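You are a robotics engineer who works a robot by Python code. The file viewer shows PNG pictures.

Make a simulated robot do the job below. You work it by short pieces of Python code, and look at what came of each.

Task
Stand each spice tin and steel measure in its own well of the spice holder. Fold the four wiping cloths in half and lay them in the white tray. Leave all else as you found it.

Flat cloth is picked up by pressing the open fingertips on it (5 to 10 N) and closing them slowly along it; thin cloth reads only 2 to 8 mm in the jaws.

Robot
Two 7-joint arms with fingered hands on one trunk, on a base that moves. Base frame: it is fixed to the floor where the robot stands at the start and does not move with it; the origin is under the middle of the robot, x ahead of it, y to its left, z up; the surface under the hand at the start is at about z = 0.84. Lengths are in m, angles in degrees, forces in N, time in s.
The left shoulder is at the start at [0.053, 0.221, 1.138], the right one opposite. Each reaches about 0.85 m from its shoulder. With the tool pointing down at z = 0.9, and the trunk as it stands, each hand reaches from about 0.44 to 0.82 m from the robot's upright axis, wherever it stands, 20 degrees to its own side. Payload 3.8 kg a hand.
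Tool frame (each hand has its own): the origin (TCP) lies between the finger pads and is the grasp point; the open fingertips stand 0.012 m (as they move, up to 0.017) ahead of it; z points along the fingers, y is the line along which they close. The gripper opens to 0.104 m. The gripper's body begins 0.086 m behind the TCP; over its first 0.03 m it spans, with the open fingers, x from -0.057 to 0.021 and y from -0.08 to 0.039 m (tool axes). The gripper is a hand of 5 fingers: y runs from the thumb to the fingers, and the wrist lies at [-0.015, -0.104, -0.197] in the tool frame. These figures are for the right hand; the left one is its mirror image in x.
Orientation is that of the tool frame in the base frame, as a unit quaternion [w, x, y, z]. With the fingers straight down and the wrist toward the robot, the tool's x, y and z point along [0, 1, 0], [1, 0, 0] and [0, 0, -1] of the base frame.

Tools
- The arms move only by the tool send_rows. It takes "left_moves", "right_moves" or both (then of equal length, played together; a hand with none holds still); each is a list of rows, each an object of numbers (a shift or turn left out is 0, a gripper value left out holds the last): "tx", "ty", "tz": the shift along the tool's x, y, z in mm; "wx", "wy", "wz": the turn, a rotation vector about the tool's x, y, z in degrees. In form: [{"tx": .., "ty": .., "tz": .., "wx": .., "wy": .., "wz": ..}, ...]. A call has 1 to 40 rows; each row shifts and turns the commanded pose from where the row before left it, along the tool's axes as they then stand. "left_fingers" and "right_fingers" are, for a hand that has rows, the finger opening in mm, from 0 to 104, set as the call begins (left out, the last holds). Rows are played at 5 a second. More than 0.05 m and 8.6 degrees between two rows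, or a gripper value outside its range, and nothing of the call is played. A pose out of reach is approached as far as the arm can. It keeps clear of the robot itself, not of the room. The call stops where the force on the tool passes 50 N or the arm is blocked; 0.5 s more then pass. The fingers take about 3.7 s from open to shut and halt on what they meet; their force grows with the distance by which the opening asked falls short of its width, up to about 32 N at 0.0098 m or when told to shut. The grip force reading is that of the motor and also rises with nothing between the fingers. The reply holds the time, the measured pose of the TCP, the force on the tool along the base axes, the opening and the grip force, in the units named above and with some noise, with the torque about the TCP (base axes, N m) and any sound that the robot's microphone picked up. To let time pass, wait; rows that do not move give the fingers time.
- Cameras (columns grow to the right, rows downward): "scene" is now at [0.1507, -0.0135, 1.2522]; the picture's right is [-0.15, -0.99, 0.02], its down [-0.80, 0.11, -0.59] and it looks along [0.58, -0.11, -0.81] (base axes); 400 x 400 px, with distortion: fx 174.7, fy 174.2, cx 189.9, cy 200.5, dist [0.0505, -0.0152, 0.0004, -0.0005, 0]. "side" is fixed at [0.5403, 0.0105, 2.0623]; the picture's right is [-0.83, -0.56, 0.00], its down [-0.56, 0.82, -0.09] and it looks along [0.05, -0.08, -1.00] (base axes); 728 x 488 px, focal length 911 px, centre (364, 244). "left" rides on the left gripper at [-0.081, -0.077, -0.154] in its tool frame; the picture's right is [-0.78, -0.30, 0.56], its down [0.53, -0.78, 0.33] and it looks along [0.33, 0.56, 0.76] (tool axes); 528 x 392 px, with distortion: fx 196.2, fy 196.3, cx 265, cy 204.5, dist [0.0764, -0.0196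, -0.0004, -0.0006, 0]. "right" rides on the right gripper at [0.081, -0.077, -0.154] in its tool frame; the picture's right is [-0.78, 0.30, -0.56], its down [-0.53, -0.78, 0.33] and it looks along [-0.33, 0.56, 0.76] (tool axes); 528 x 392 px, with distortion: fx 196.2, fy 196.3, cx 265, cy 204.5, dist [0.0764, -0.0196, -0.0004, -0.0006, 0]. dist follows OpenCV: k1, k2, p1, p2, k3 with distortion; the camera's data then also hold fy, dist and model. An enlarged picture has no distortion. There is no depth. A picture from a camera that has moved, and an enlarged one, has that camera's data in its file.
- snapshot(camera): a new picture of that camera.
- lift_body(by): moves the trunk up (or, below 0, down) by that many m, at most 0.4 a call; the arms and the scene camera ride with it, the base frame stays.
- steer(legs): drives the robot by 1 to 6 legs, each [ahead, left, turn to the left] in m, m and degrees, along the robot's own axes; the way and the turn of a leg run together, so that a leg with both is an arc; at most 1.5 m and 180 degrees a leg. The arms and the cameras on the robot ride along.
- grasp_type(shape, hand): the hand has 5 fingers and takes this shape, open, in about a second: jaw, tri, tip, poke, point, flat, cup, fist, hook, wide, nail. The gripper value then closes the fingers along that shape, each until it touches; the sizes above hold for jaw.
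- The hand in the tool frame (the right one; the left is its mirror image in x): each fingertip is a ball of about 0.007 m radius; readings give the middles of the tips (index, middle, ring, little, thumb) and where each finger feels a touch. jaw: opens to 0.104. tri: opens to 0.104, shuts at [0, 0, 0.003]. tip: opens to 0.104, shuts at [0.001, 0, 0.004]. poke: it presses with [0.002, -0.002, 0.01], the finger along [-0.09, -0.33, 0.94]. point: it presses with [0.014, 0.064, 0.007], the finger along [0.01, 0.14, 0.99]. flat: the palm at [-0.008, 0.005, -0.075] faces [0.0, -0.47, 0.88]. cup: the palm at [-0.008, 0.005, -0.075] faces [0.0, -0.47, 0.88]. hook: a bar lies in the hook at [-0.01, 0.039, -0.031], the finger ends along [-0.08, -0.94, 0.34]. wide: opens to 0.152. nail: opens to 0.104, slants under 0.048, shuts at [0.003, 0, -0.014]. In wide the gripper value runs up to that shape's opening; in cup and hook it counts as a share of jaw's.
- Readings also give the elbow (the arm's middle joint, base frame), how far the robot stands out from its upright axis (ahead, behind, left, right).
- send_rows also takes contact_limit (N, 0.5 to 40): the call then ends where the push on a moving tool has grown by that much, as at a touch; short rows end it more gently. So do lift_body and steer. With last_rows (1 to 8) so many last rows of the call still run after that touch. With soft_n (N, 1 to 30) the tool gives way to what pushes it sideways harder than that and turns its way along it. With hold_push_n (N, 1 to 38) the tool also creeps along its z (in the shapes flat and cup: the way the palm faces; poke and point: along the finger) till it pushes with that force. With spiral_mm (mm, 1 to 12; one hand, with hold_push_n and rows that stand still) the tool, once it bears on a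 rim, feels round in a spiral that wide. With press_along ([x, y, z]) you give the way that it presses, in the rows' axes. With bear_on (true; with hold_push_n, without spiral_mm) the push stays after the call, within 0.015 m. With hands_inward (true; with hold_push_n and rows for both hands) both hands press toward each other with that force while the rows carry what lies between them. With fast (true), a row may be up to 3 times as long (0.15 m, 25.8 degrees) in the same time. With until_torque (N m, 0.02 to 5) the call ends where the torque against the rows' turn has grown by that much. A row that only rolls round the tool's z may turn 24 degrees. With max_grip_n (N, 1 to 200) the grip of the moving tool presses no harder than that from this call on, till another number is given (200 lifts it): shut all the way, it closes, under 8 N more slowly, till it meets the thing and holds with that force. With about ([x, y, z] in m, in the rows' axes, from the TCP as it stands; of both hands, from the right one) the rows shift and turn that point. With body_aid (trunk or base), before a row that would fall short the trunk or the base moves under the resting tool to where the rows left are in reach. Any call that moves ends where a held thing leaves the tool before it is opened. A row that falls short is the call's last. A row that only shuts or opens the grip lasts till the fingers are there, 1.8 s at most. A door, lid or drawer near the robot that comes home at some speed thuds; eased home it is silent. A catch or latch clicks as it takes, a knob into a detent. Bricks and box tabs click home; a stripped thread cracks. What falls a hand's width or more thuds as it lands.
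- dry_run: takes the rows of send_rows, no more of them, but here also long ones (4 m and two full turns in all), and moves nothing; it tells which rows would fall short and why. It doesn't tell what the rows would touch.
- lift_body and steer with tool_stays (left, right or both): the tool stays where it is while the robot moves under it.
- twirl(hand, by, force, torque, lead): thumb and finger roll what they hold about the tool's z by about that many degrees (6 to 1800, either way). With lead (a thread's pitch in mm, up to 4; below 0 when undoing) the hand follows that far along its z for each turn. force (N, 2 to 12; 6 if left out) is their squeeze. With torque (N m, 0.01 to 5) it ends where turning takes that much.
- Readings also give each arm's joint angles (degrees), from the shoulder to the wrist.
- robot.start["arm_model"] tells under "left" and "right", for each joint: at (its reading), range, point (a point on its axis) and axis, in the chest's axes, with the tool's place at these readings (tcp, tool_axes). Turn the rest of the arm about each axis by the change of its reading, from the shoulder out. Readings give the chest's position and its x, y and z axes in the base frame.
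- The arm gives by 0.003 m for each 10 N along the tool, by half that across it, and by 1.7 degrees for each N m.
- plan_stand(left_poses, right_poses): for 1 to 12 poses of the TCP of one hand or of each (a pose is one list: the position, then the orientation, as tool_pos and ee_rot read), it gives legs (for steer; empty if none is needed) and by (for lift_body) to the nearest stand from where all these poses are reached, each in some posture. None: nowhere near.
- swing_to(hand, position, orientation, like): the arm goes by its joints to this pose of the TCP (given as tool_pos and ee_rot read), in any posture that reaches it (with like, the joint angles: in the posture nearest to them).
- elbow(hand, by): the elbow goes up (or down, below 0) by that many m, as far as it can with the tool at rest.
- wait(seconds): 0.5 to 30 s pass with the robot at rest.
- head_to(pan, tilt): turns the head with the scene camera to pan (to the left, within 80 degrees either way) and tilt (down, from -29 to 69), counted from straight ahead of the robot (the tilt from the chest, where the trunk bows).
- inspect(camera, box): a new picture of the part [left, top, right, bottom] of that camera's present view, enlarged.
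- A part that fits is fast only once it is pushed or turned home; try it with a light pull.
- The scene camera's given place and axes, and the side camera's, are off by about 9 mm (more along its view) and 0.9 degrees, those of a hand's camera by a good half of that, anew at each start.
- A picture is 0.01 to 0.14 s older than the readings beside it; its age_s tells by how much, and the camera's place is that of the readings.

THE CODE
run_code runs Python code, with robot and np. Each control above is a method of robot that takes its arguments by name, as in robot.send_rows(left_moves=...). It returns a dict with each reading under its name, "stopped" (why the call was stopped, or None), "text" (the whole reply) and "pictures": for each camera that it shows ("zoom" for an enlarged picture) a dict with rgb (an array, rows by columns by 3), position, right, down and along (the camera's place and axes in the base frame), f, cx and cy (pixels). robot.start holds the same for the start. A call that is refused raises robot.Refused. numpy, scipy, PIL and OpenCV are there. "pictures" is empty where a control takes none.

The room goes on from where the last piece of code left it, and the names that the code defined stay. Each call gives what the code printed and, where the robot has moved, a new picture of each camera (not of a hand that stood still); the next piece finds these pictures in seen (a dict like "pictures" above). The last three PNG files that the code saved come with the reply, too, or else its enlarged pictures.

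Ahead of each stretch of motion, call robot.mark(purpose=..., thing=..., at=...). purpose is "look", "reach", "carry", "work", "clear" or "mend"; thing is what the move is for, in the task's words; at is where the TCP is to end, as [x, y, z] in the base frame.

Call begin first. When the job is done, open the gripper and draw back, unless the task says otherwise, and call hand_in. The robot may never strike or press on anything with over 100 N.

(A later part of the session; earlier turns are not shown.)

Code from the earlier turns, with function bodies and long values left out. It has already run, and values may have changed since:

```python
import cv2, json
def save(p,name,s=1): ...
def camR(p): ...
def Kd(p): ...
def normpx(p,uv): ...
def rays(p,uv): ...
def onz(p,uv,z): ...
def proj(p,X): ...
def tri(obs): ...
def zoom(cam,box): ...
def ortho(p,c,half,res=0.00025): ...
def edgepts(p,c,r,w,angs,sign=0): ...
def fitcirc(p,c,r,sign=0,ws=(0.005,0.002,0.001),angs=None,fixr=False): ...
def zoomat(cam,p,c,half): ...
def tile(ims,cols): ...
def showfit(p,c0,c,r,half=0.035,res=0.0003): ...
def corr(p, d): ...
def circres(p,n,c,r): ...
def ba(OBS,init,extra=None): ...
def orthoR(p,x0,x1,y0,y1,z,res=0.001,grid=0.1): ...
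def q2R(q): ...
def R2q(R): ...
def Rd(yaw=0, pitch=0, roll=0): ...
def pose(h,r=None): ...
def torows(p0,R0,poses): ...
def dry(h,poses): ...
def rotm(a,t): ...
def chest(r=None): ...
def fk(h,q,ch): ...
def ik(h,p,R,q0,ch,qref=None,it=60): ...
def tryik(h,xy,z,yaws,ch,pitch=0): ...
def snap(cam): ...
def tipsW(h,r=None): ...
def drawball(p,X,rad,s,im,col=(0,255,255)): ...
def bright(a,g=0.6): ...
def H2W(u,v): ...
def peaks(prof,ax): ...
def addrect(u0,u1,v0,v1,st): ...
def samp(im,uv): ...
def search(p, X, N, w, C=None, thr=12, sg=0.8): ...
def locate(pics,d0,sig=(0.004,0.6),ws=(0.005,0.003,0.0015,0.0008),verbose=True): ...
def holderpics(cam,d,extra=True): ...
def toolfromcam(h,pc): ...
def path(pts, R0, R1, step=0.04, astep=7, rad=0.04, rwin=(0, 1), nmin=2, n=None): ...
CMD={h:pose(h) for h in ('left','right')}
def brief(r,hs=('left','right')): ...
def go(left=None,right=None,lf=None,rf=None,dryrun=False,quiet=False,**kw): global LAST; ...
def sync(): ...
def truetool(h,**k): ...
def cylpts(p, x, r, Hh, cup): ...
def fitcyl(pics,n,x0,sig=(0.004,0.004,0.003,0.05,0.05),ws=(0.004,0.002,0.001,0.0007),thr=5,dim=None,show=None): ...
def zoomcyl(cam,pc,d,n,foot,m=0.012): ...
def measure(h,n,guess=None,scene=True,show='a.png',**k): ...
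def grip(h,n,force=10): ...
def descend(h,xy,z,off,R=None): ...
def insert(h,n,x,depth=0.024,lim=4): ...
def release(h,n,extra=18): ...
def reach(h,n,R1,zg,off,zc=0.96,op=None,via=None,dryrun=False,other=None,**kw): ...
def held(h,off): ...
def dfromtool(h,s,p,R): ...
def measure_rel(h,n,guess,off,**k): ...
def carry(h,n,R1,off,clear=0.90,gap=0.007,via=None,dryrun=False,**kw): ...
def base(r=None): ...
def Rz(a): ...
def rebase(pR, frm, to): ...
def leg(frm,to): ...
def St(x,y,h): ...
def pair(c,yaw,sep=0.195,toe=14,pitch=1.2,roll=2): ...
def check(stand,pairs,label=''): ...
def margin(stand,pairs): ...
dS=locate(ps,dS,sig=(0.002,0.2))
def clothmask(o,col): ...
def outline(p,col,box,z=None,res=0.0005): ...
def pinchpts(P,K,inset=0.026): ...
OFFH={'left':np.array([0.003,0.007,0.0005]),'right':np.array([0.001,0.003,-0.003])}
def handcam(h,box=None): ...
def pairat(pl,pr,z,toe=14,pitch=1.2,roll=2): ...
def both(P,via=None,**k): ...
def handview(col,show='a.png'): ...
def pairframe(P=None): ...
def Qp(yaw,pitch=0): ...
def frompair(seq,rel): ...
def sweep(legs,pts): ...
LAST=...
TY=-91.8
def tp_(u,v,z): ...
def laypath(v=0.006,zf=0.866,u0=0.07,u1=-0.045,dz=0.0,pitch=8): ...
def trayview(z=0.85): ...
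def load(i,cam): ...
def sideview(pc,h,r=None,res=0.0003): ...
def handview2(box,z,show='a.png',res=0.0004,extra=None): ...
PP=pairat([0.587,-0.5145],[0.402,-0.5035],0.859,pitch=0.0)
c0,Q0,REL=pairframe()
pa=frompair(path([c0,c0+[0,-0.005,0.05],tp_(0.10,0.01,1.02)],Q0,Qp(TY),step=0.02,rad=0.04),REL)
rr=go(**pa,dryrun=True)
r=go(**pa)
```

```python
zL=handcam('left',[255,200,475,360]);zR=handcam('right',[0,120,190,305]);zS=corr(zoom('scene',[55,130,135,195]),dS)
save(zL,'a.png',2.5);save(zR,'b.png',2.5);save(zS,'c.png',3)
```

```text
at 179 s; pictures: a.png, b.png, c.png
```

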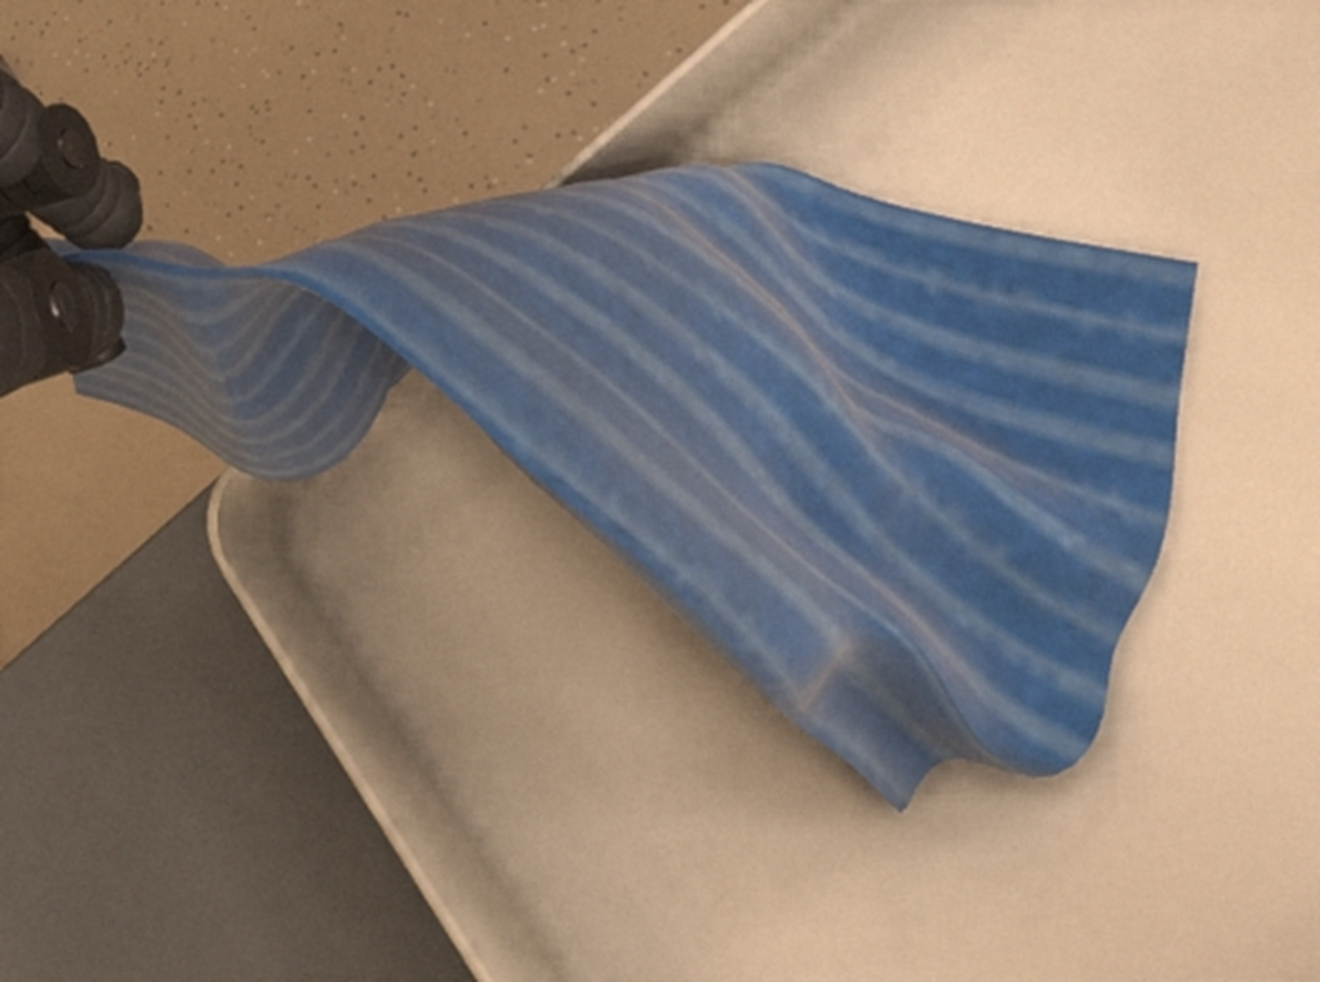

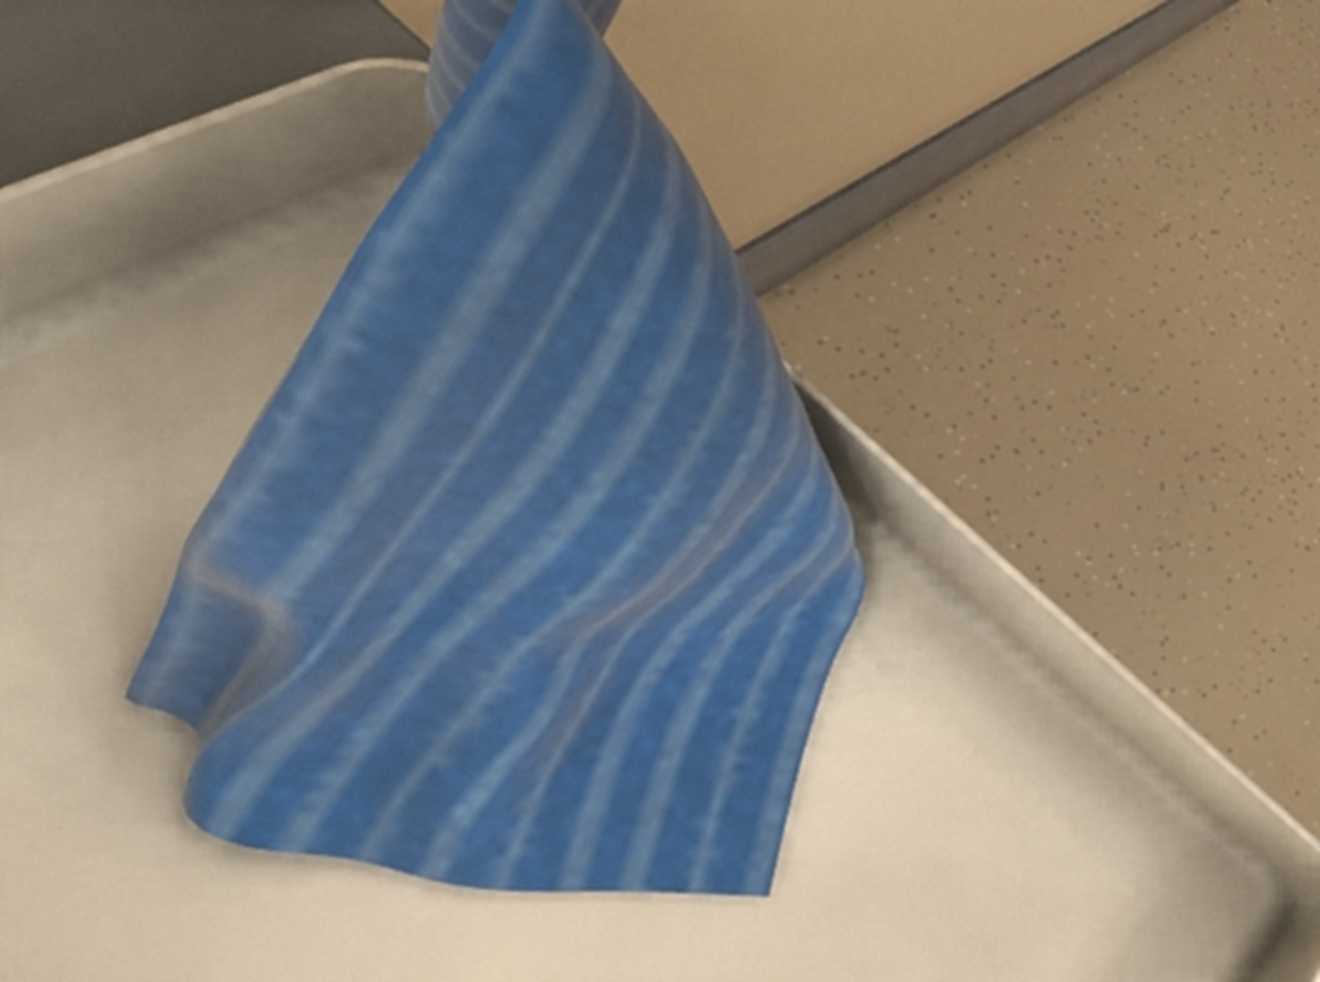

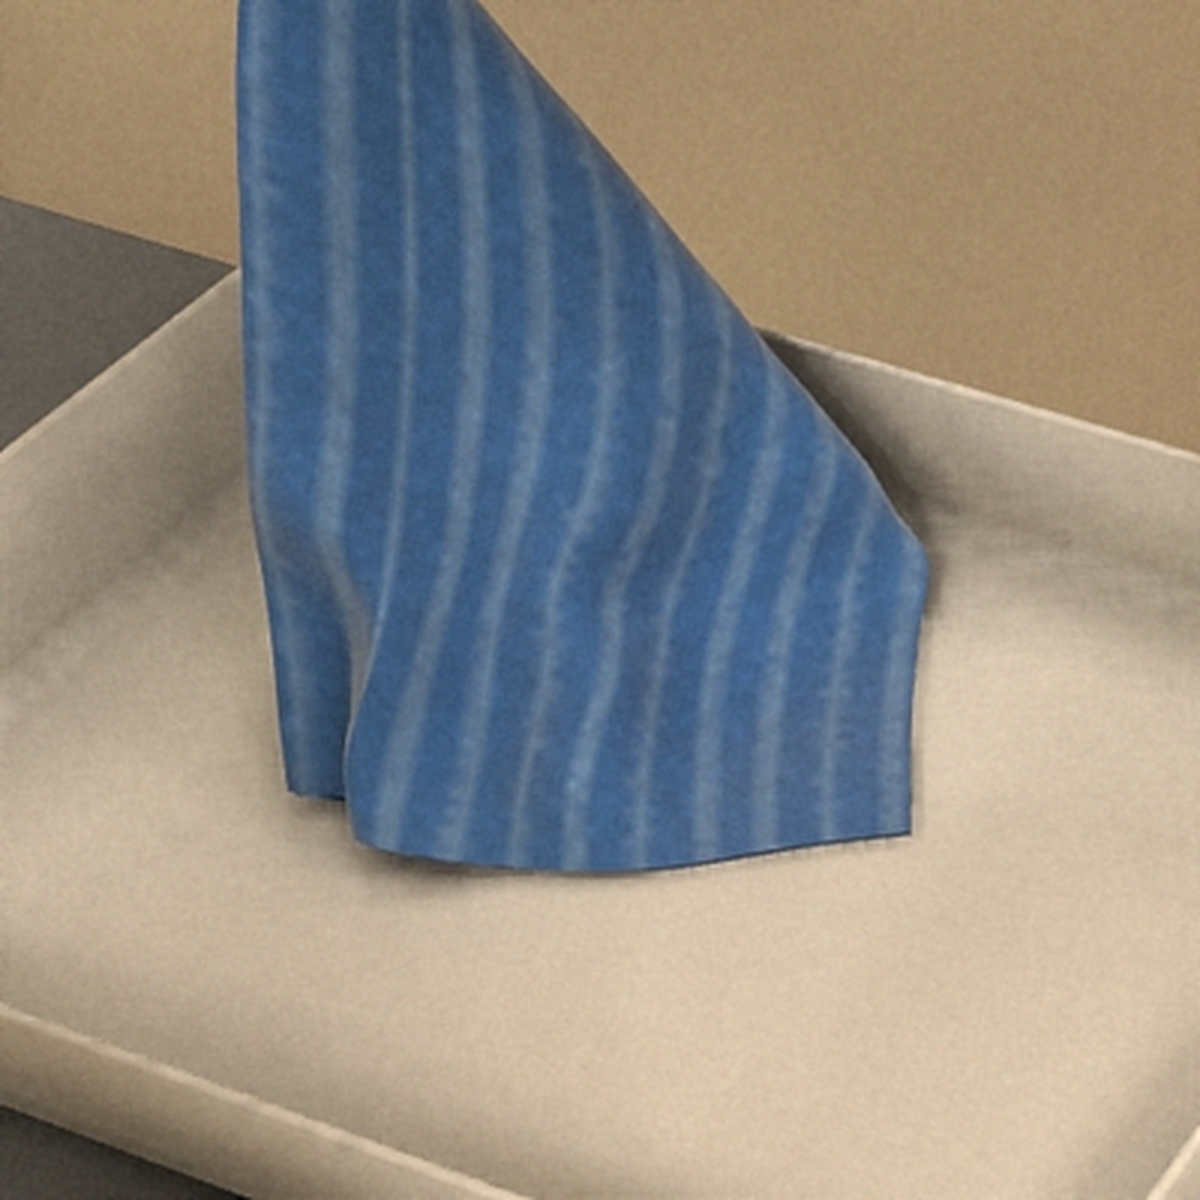

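```python
pts={'fold end':[(903,810),(127,697),(288,792)],'fold bend':[(800,712),(185,565),(255,510)],'top corner':[(1197,263),(769,895),(911,833)],'bulge':[(1045,776),(190,815),(365,845)]}
for k,v in pts.items():
    X,e=tri([(p_,np.array(u)/s) for p_,u,s in zip((zL,zR,zS),v,(2.5,2.5,3)) if u]);print(k,np.round(X,3),np.round(np.array(e)*1000,1))
print(pose('left')[0]+OFFH['left'],LAST['right_fingertips'])
save(zoom('right',[55,50,145,150]),'a.png',2);save(zoom('scene',[55,90,105,140]),'b.png',2)
```

```text
fold end [ 0.562 -0.54   0.848] [1.3 1.6 0.4]
fold bend [ 0.557 -0.562  0.903] [1.6 0.6 1.4]
top corner [ 0.442 -0.577  0.844] [1.2 1.4 0.4]
bulge [ 0.537 -0.531  0.85 ] [0.9 0.7 0.9]
[ 0.5859 -0.6618  1.0196] [[0.01, 0.0031, 0.004], [-0.0117, 0.003, 0.0043], [-0.0255, -0.0066, -0.0609], [-0.0365, -0.0072, -0.0674], [-0.0003, -0.0028, 0.0009]]
at 179 s; pictures: a.png, b.png
```

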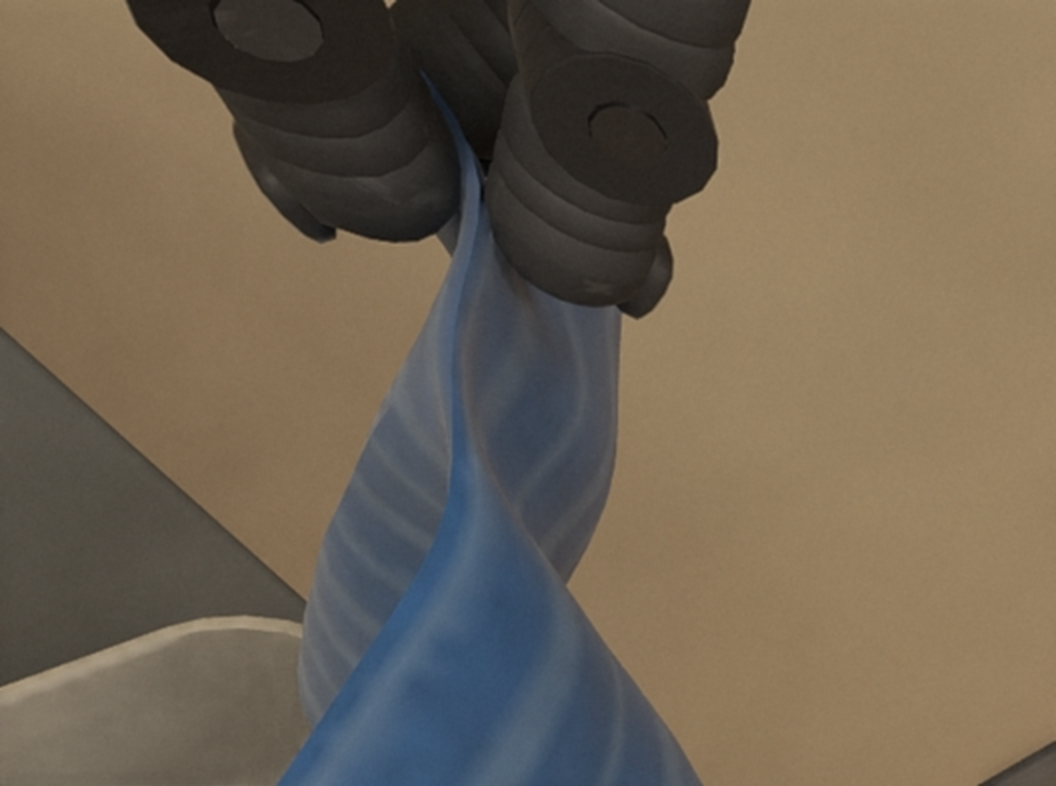

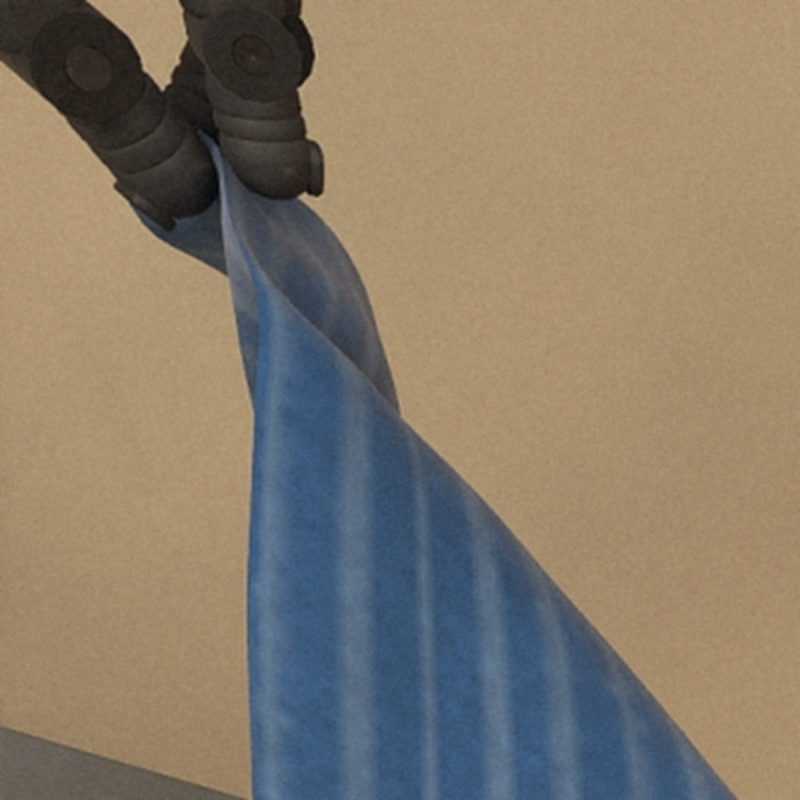

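```python
p0,R0=CMD['left']
pal=path([p0,[0.59,-0.62,1.10],[0.595,-0.575,1.15]],R0,R0,step=0.02)
rr=go(left=pal,dryrun=True)
if 'every row' in rr['text']:
    go(left=pal+[pal[-1]]*2,rf=50,right=[CMD['right']])
    save(zoom('scene',[0,30,180,210]),'a.png',2.5)
```

```text
11 rows; ['every row is in reach']
t 181.7 stopped: None
left [0.5965, -0.5741, 1.1491] F [0.0, -0.2, 0.0] open 0.0 grip 24.5 q [104.8, 40.5, -58.5, 54.8, 92.9, -90.1, -26.7] elb [0.5331, -0.2169, 1.1819]
right [0.3961, -0.6596, 1.0189] F [0.2, 0.3, -0.1] open 0.05 grip 0.0 q [101.5, 4.4, -80.9, 69.6, 53.7, -91.0, 78.5] elb [0.027, -0.555, 1.161]
   left_mean force : [0.01, -0.1, 0.07]
   right_mean force : [0.16, 0.28, -0.23]
   left joints allow a turn about the tool's z of : [20.0, -140.0]
   right joints allow a turn about the tool's z of : [40.0, -110.0]
at 182 s; pictures: scene, right, left, side, a.png
```

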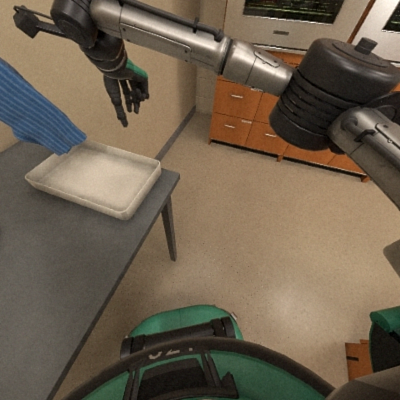

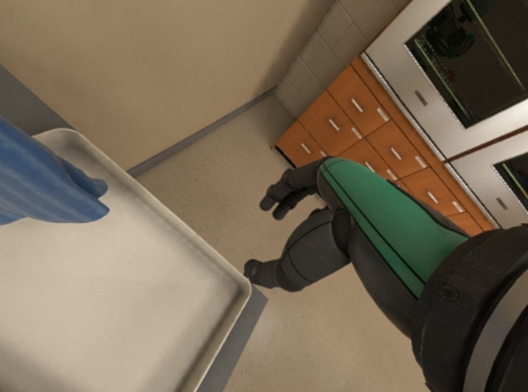

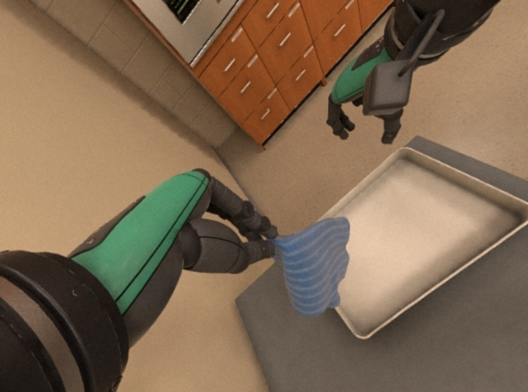

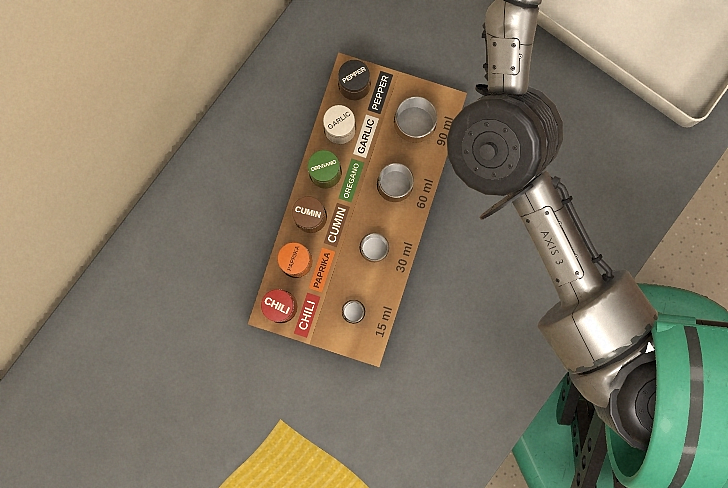

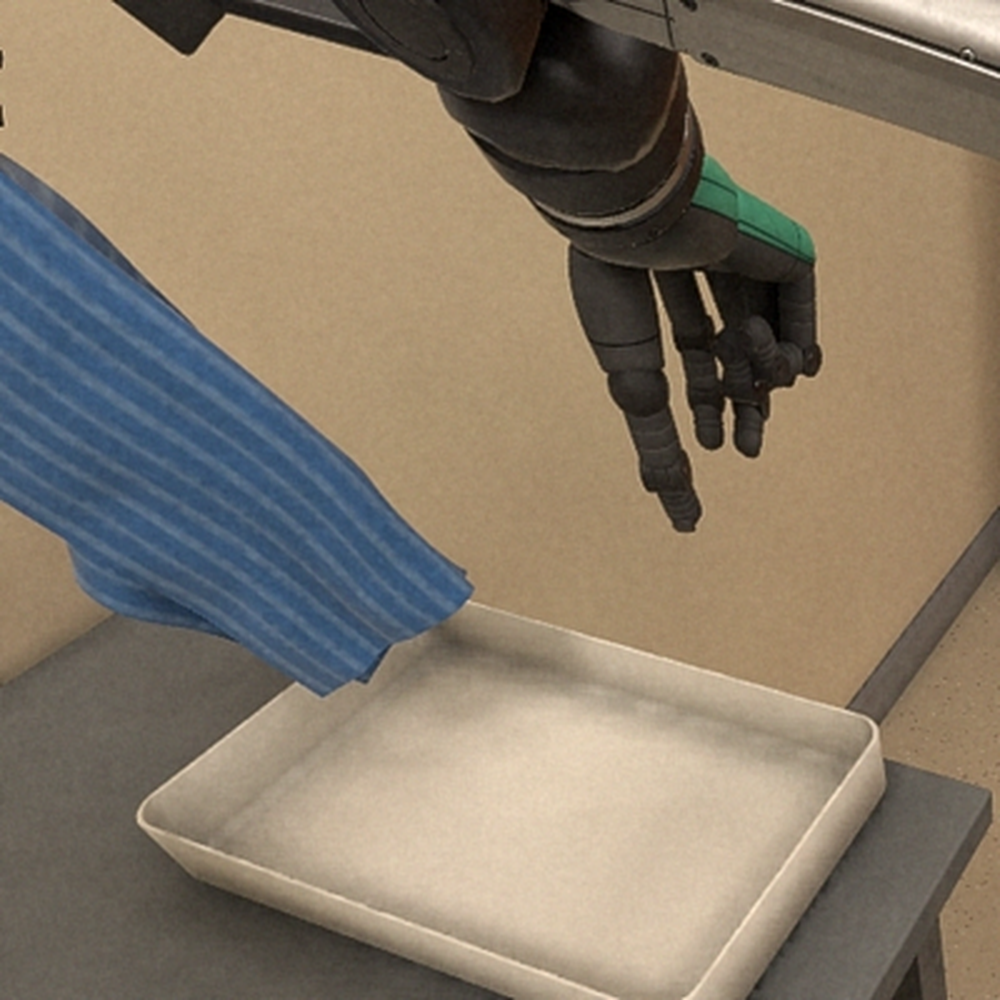

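```python
zL=handcam('left',[255,200,375,330]);zR=handcam('right',[0,105,140,240]);zS=corr(zoom('scene',[0,60,105,170]),dS)
save(zL,'a.png',2.5);save(zR,'b.png',2.5);save(zS,'c.png',3)
```

```text
at 184 s; pictures: a.png, b.png, c.png
```

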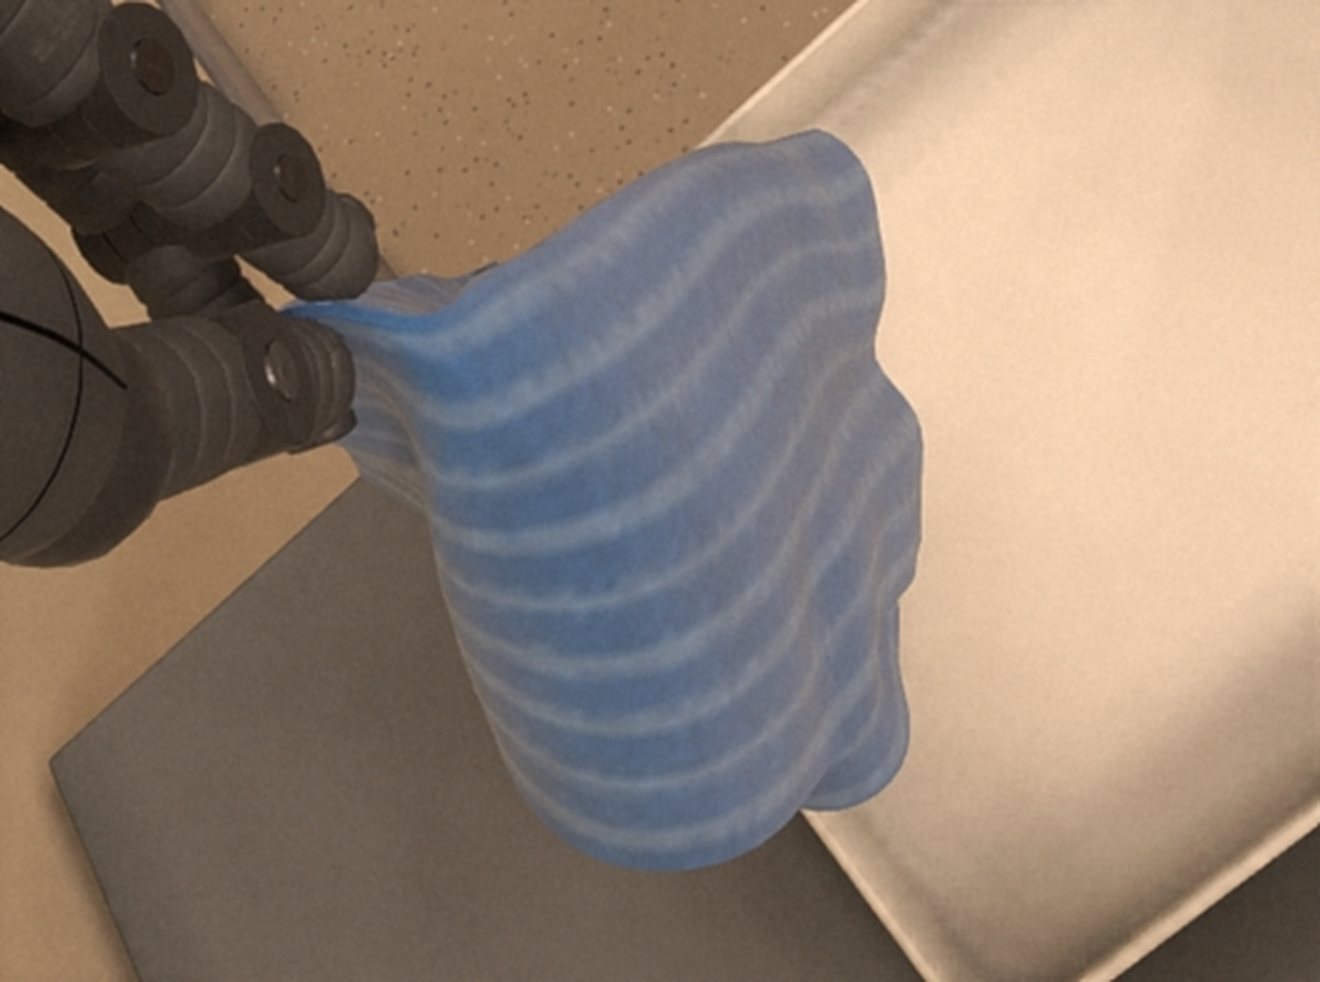

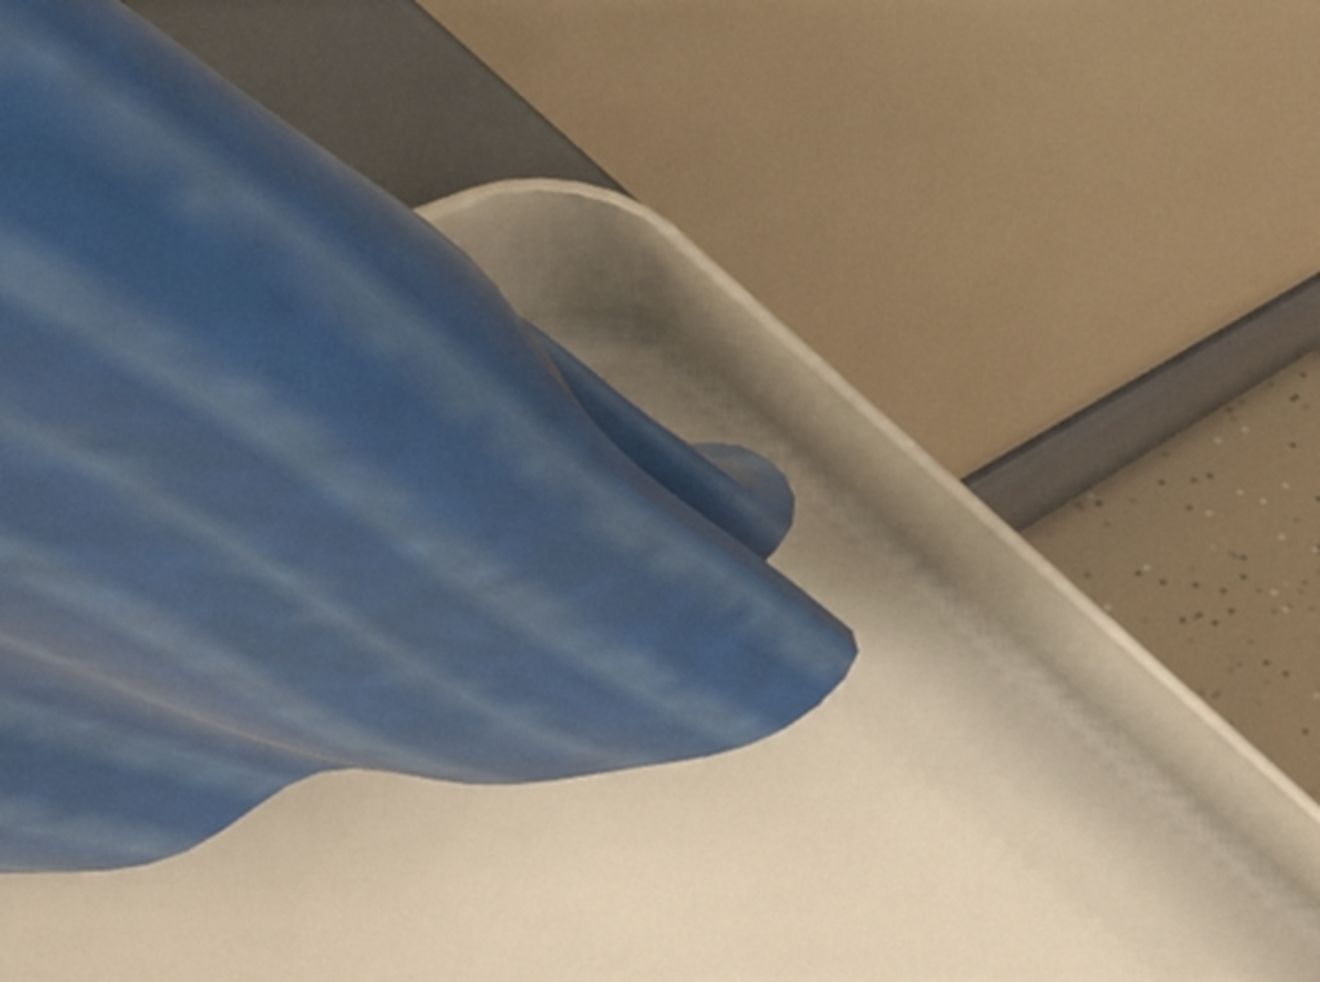

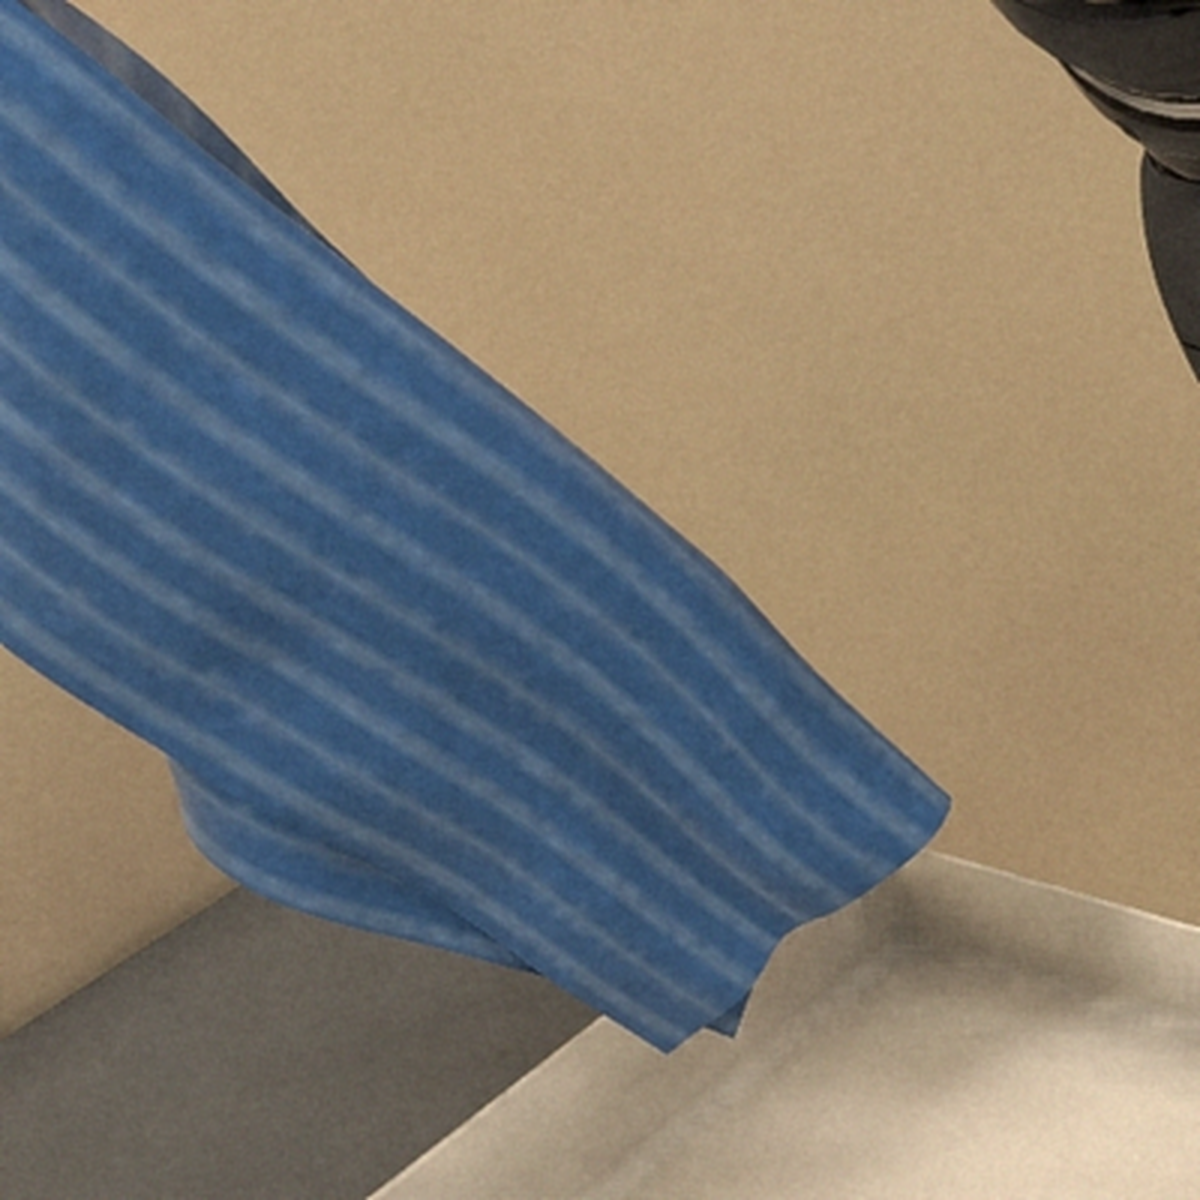

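```python
pts={'fold end':[(830,132),(857,650),(950,797)],'fold end2':[None,(857,650),(950,797)],'dimple':[(876,355),(350,768),(790,928)],'bulge':[(920,440),(130,868),(750,990)]}
for k,v in pts.items():
    X,e=tri([(p_,np.array(u)/s) for p_,u,s in zip((zL,zR,zS),v,(2.5,2.5,3)) if u]);print(k,np.round(X,3),np.round(np.array(e)*1000,1))
zS2=zoom('scene',[0,60,105,170]);print(np.abs(zS2['rgb'].astype(int)-zS['rgb']).mean(),robot.snapshot(camera='scene')['clock'])
save(zS2,'c.png',3)
```

```text
fold end [ 0.522 -0.615  0.954] [2.1 1.9 0.6]
fold end2 [ 0.524 -0.617  0.952] [0.2 0.2]
dimple [ 0.551 -0.576  0.933] [1.6 0.6 1. ]
bulge [ 0.557 -0.558  0.924] [2.3 1.1 3.3]
Traceback (most recent call last):
  File "code90", line 5, in <module>
    zS2=zoom('scene',[0,60,105,170]);print(np.abs(zS2['rgb'].astype(int)-zS['rgb']).mean(),robot.snapshot(camera='scene')['clock'])
                                                                                           ~~~~~~~~~~~~~~~~~~~~~~~~~~~~~~^^^^^^^^^
KeyError: 'clock'
at 184 s; pictures: 626_zoom.png
```

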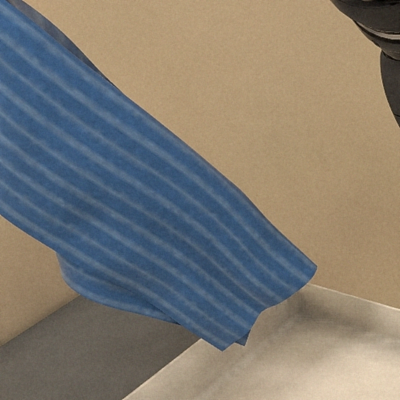

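```python
Rg=Rd(-57,0,50);G=np.array([0.5377,-0.6066,0.9713])-OFFH['right'];zg=Rg.apply([0,0,1])
p0,R0=CMD['right'];par=path([p0,G-0.075*zg,G-0.03*zg],R0,Rg,step=0.02,rad=0.03,rwin=(0,0.8))
rr=go(right=par+[(G,Rg)],dryrun=True)
if 'every row' in rr['text']:
    go(right=par)
    zL=handcam('left',[280,150,400,290]);zR=handcam('right',[170,150,320,320]);zS=corr(zoom('scene',[30,80,130,170]),dS)
    save(zL,'a.png',2);save(zR,'b.png',2);save(zS,'c.png',2.5)
```

```text
13 rows; ['every row is in reach']
t 186.7 stopped: None
right [0.5171, -0.6226, 0.9941] F [1.6, 1.0, -1.1] open 0.05 grip 0.0 q [80.2, 7.4, -67.0, 68.1, 59.2, -42.0, 69.7] elb [0.007, -0.554, 1.0581]
   right joints allow a turn about the tool's z of : [60.0, -20.0]
at 187 s; pictures: scene, right, side, a.png, b.png, c.png
```

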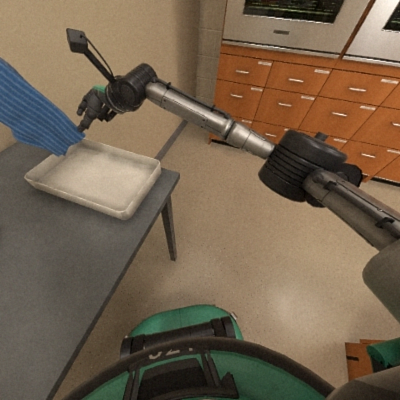

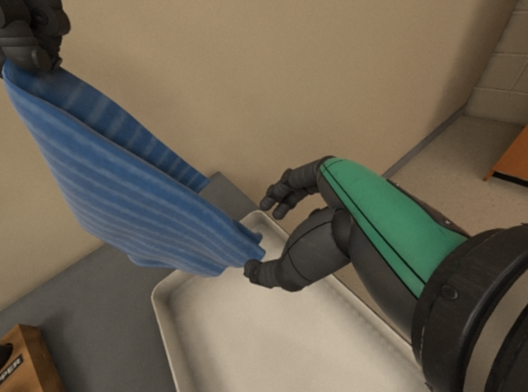

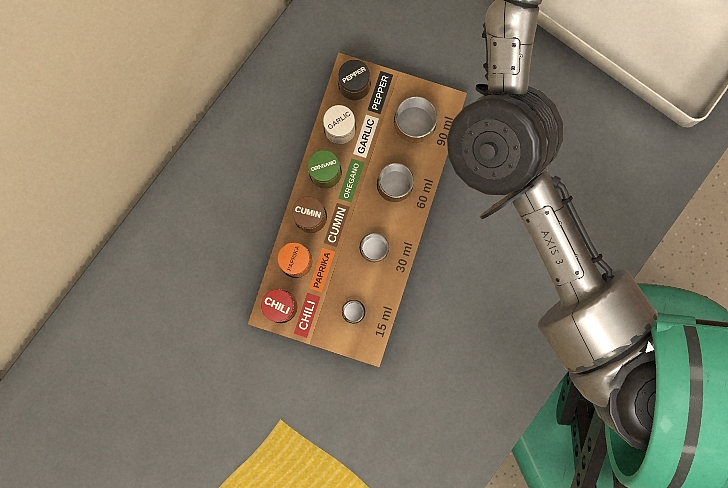

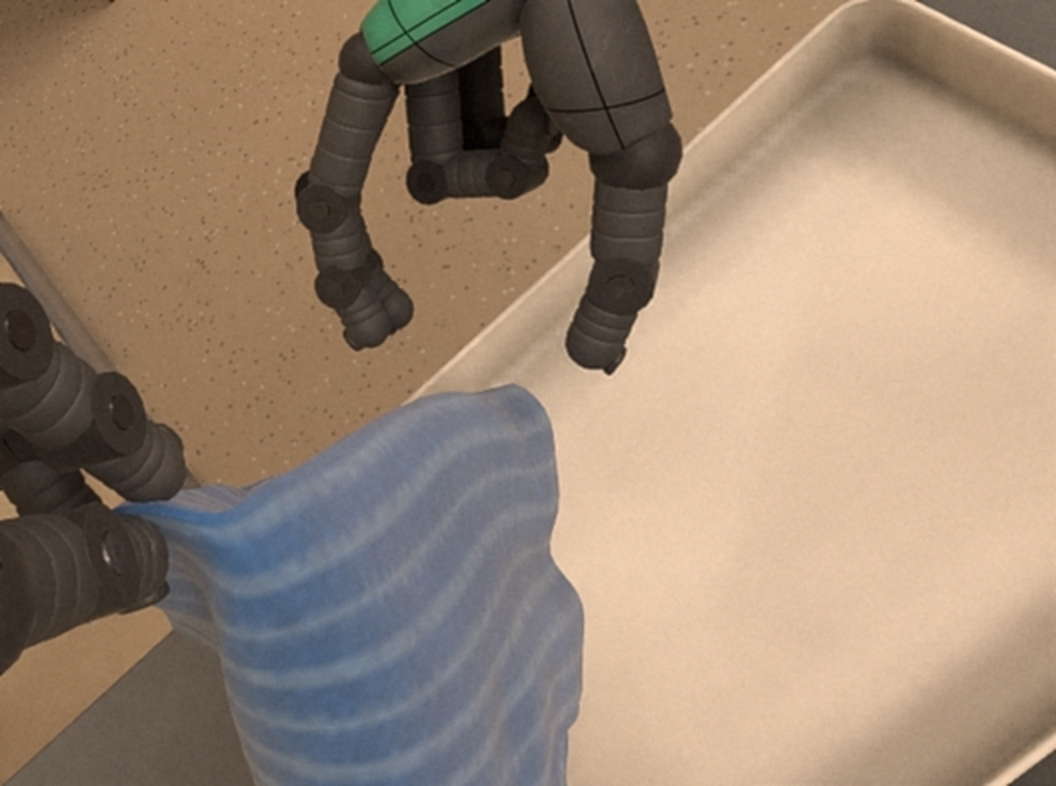

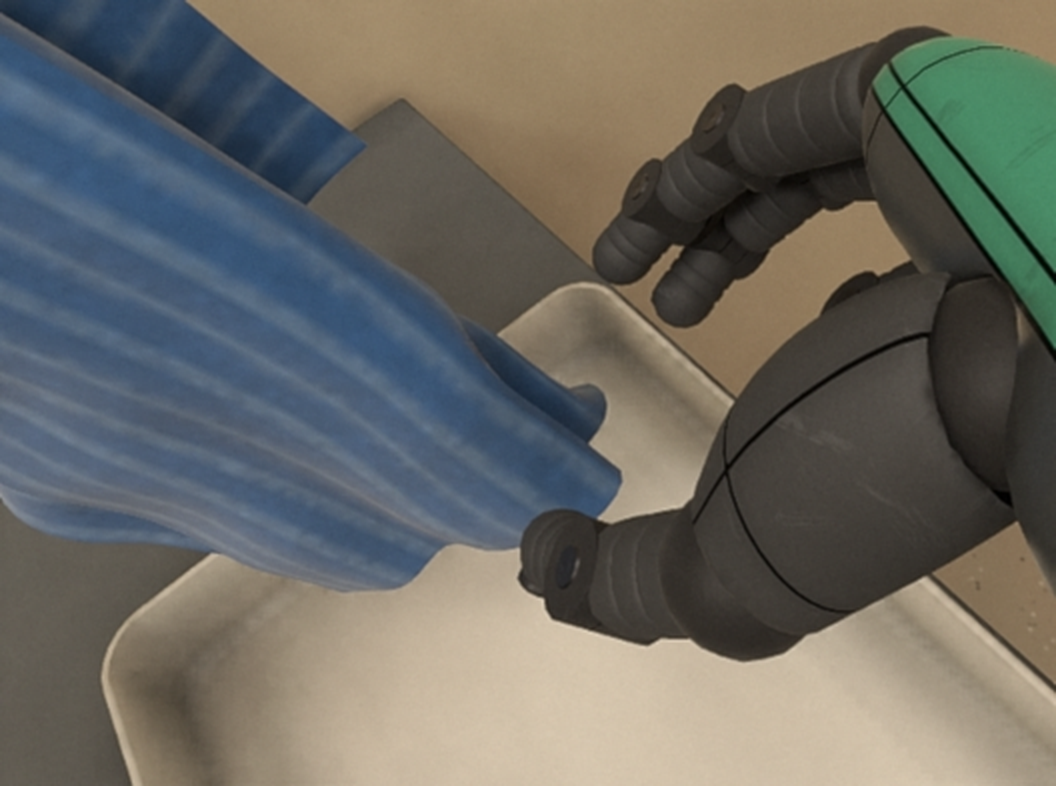

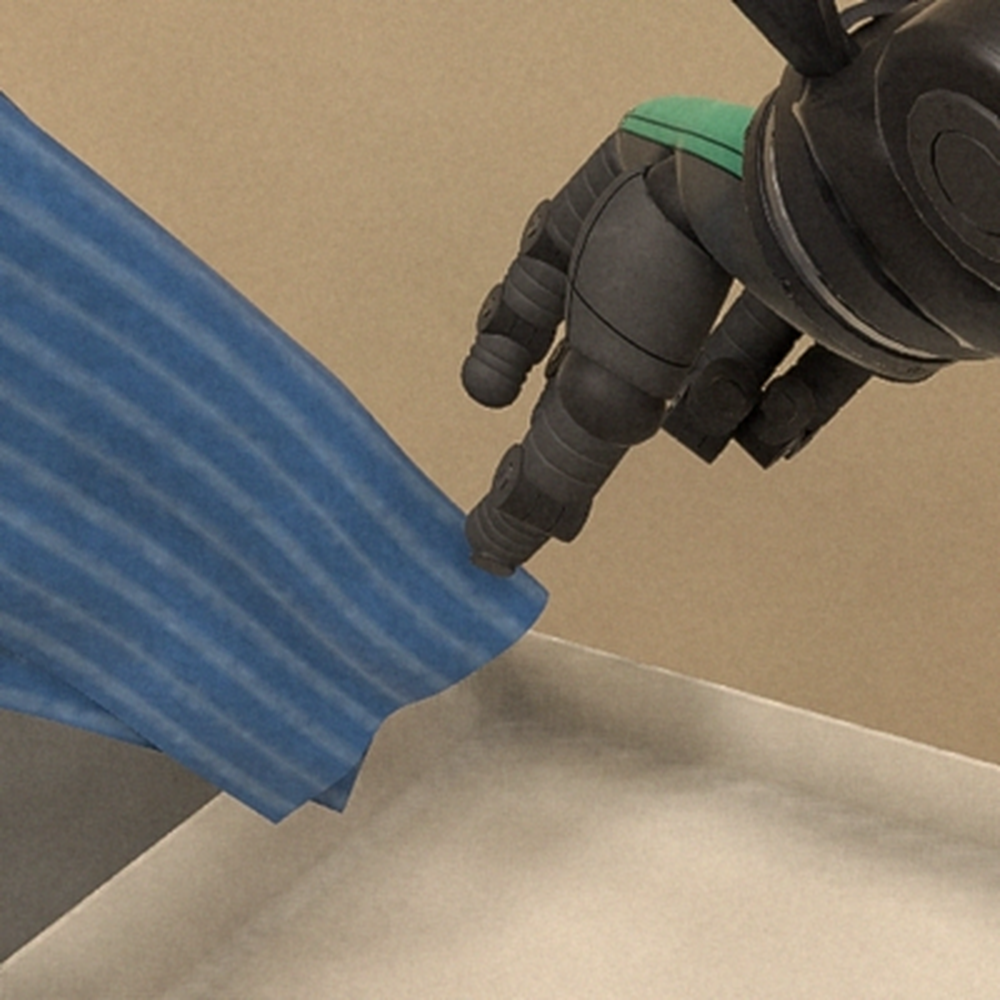

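```python
go(right=path([CMD['right'][0],G+0.003*zg],CMD['right'][1],Rg,step=0.012),quiet=True)
r=go(right=[CMD['right']]*2,rf=0,max_grip_n=25);print(r['right_fingertips'])
if r['right_opening']>0.004: r=go(right=[CMD['right']]*3)
zL=handcam('left',[280,150,400,290]);zR=handcam('right',[170,150,320,320]);zS=corr(zoom('scene',[30,80,130,170]),dS)
save(tile([zL['rgb'],zR['rgb'],zS['rgb']],3),'a.png',1.25)
```

```text
t 190.9 stopped: None
right [0.5389, -0.6086, 0.9729] F [1.5, 1.2, -0.8] open 0.0 grip 25.0 q [79.0, 2.9, -68.1, 63.4, 56.6, -39.6, 70.3] elb [0.026, -0.5409, 1.0522]
   left_mean force : [0.01, -0.26, -0.04]
   right_mean force : [1.56, 1.16, -0.84]
   right joints allow a turn about the tool's z of : [60.0, -20.0]
[[0.0098, 0.0021, 0.0043], [-0.0092, 0.0053, 0.0079], [-0.0237, -0.0065, -0.0622], [-0.0364, -0.0081, -0.0675], [0.0003, -0.0111, 0.0047]]
at 191 s; pictures: scene, right, side, a.png
```

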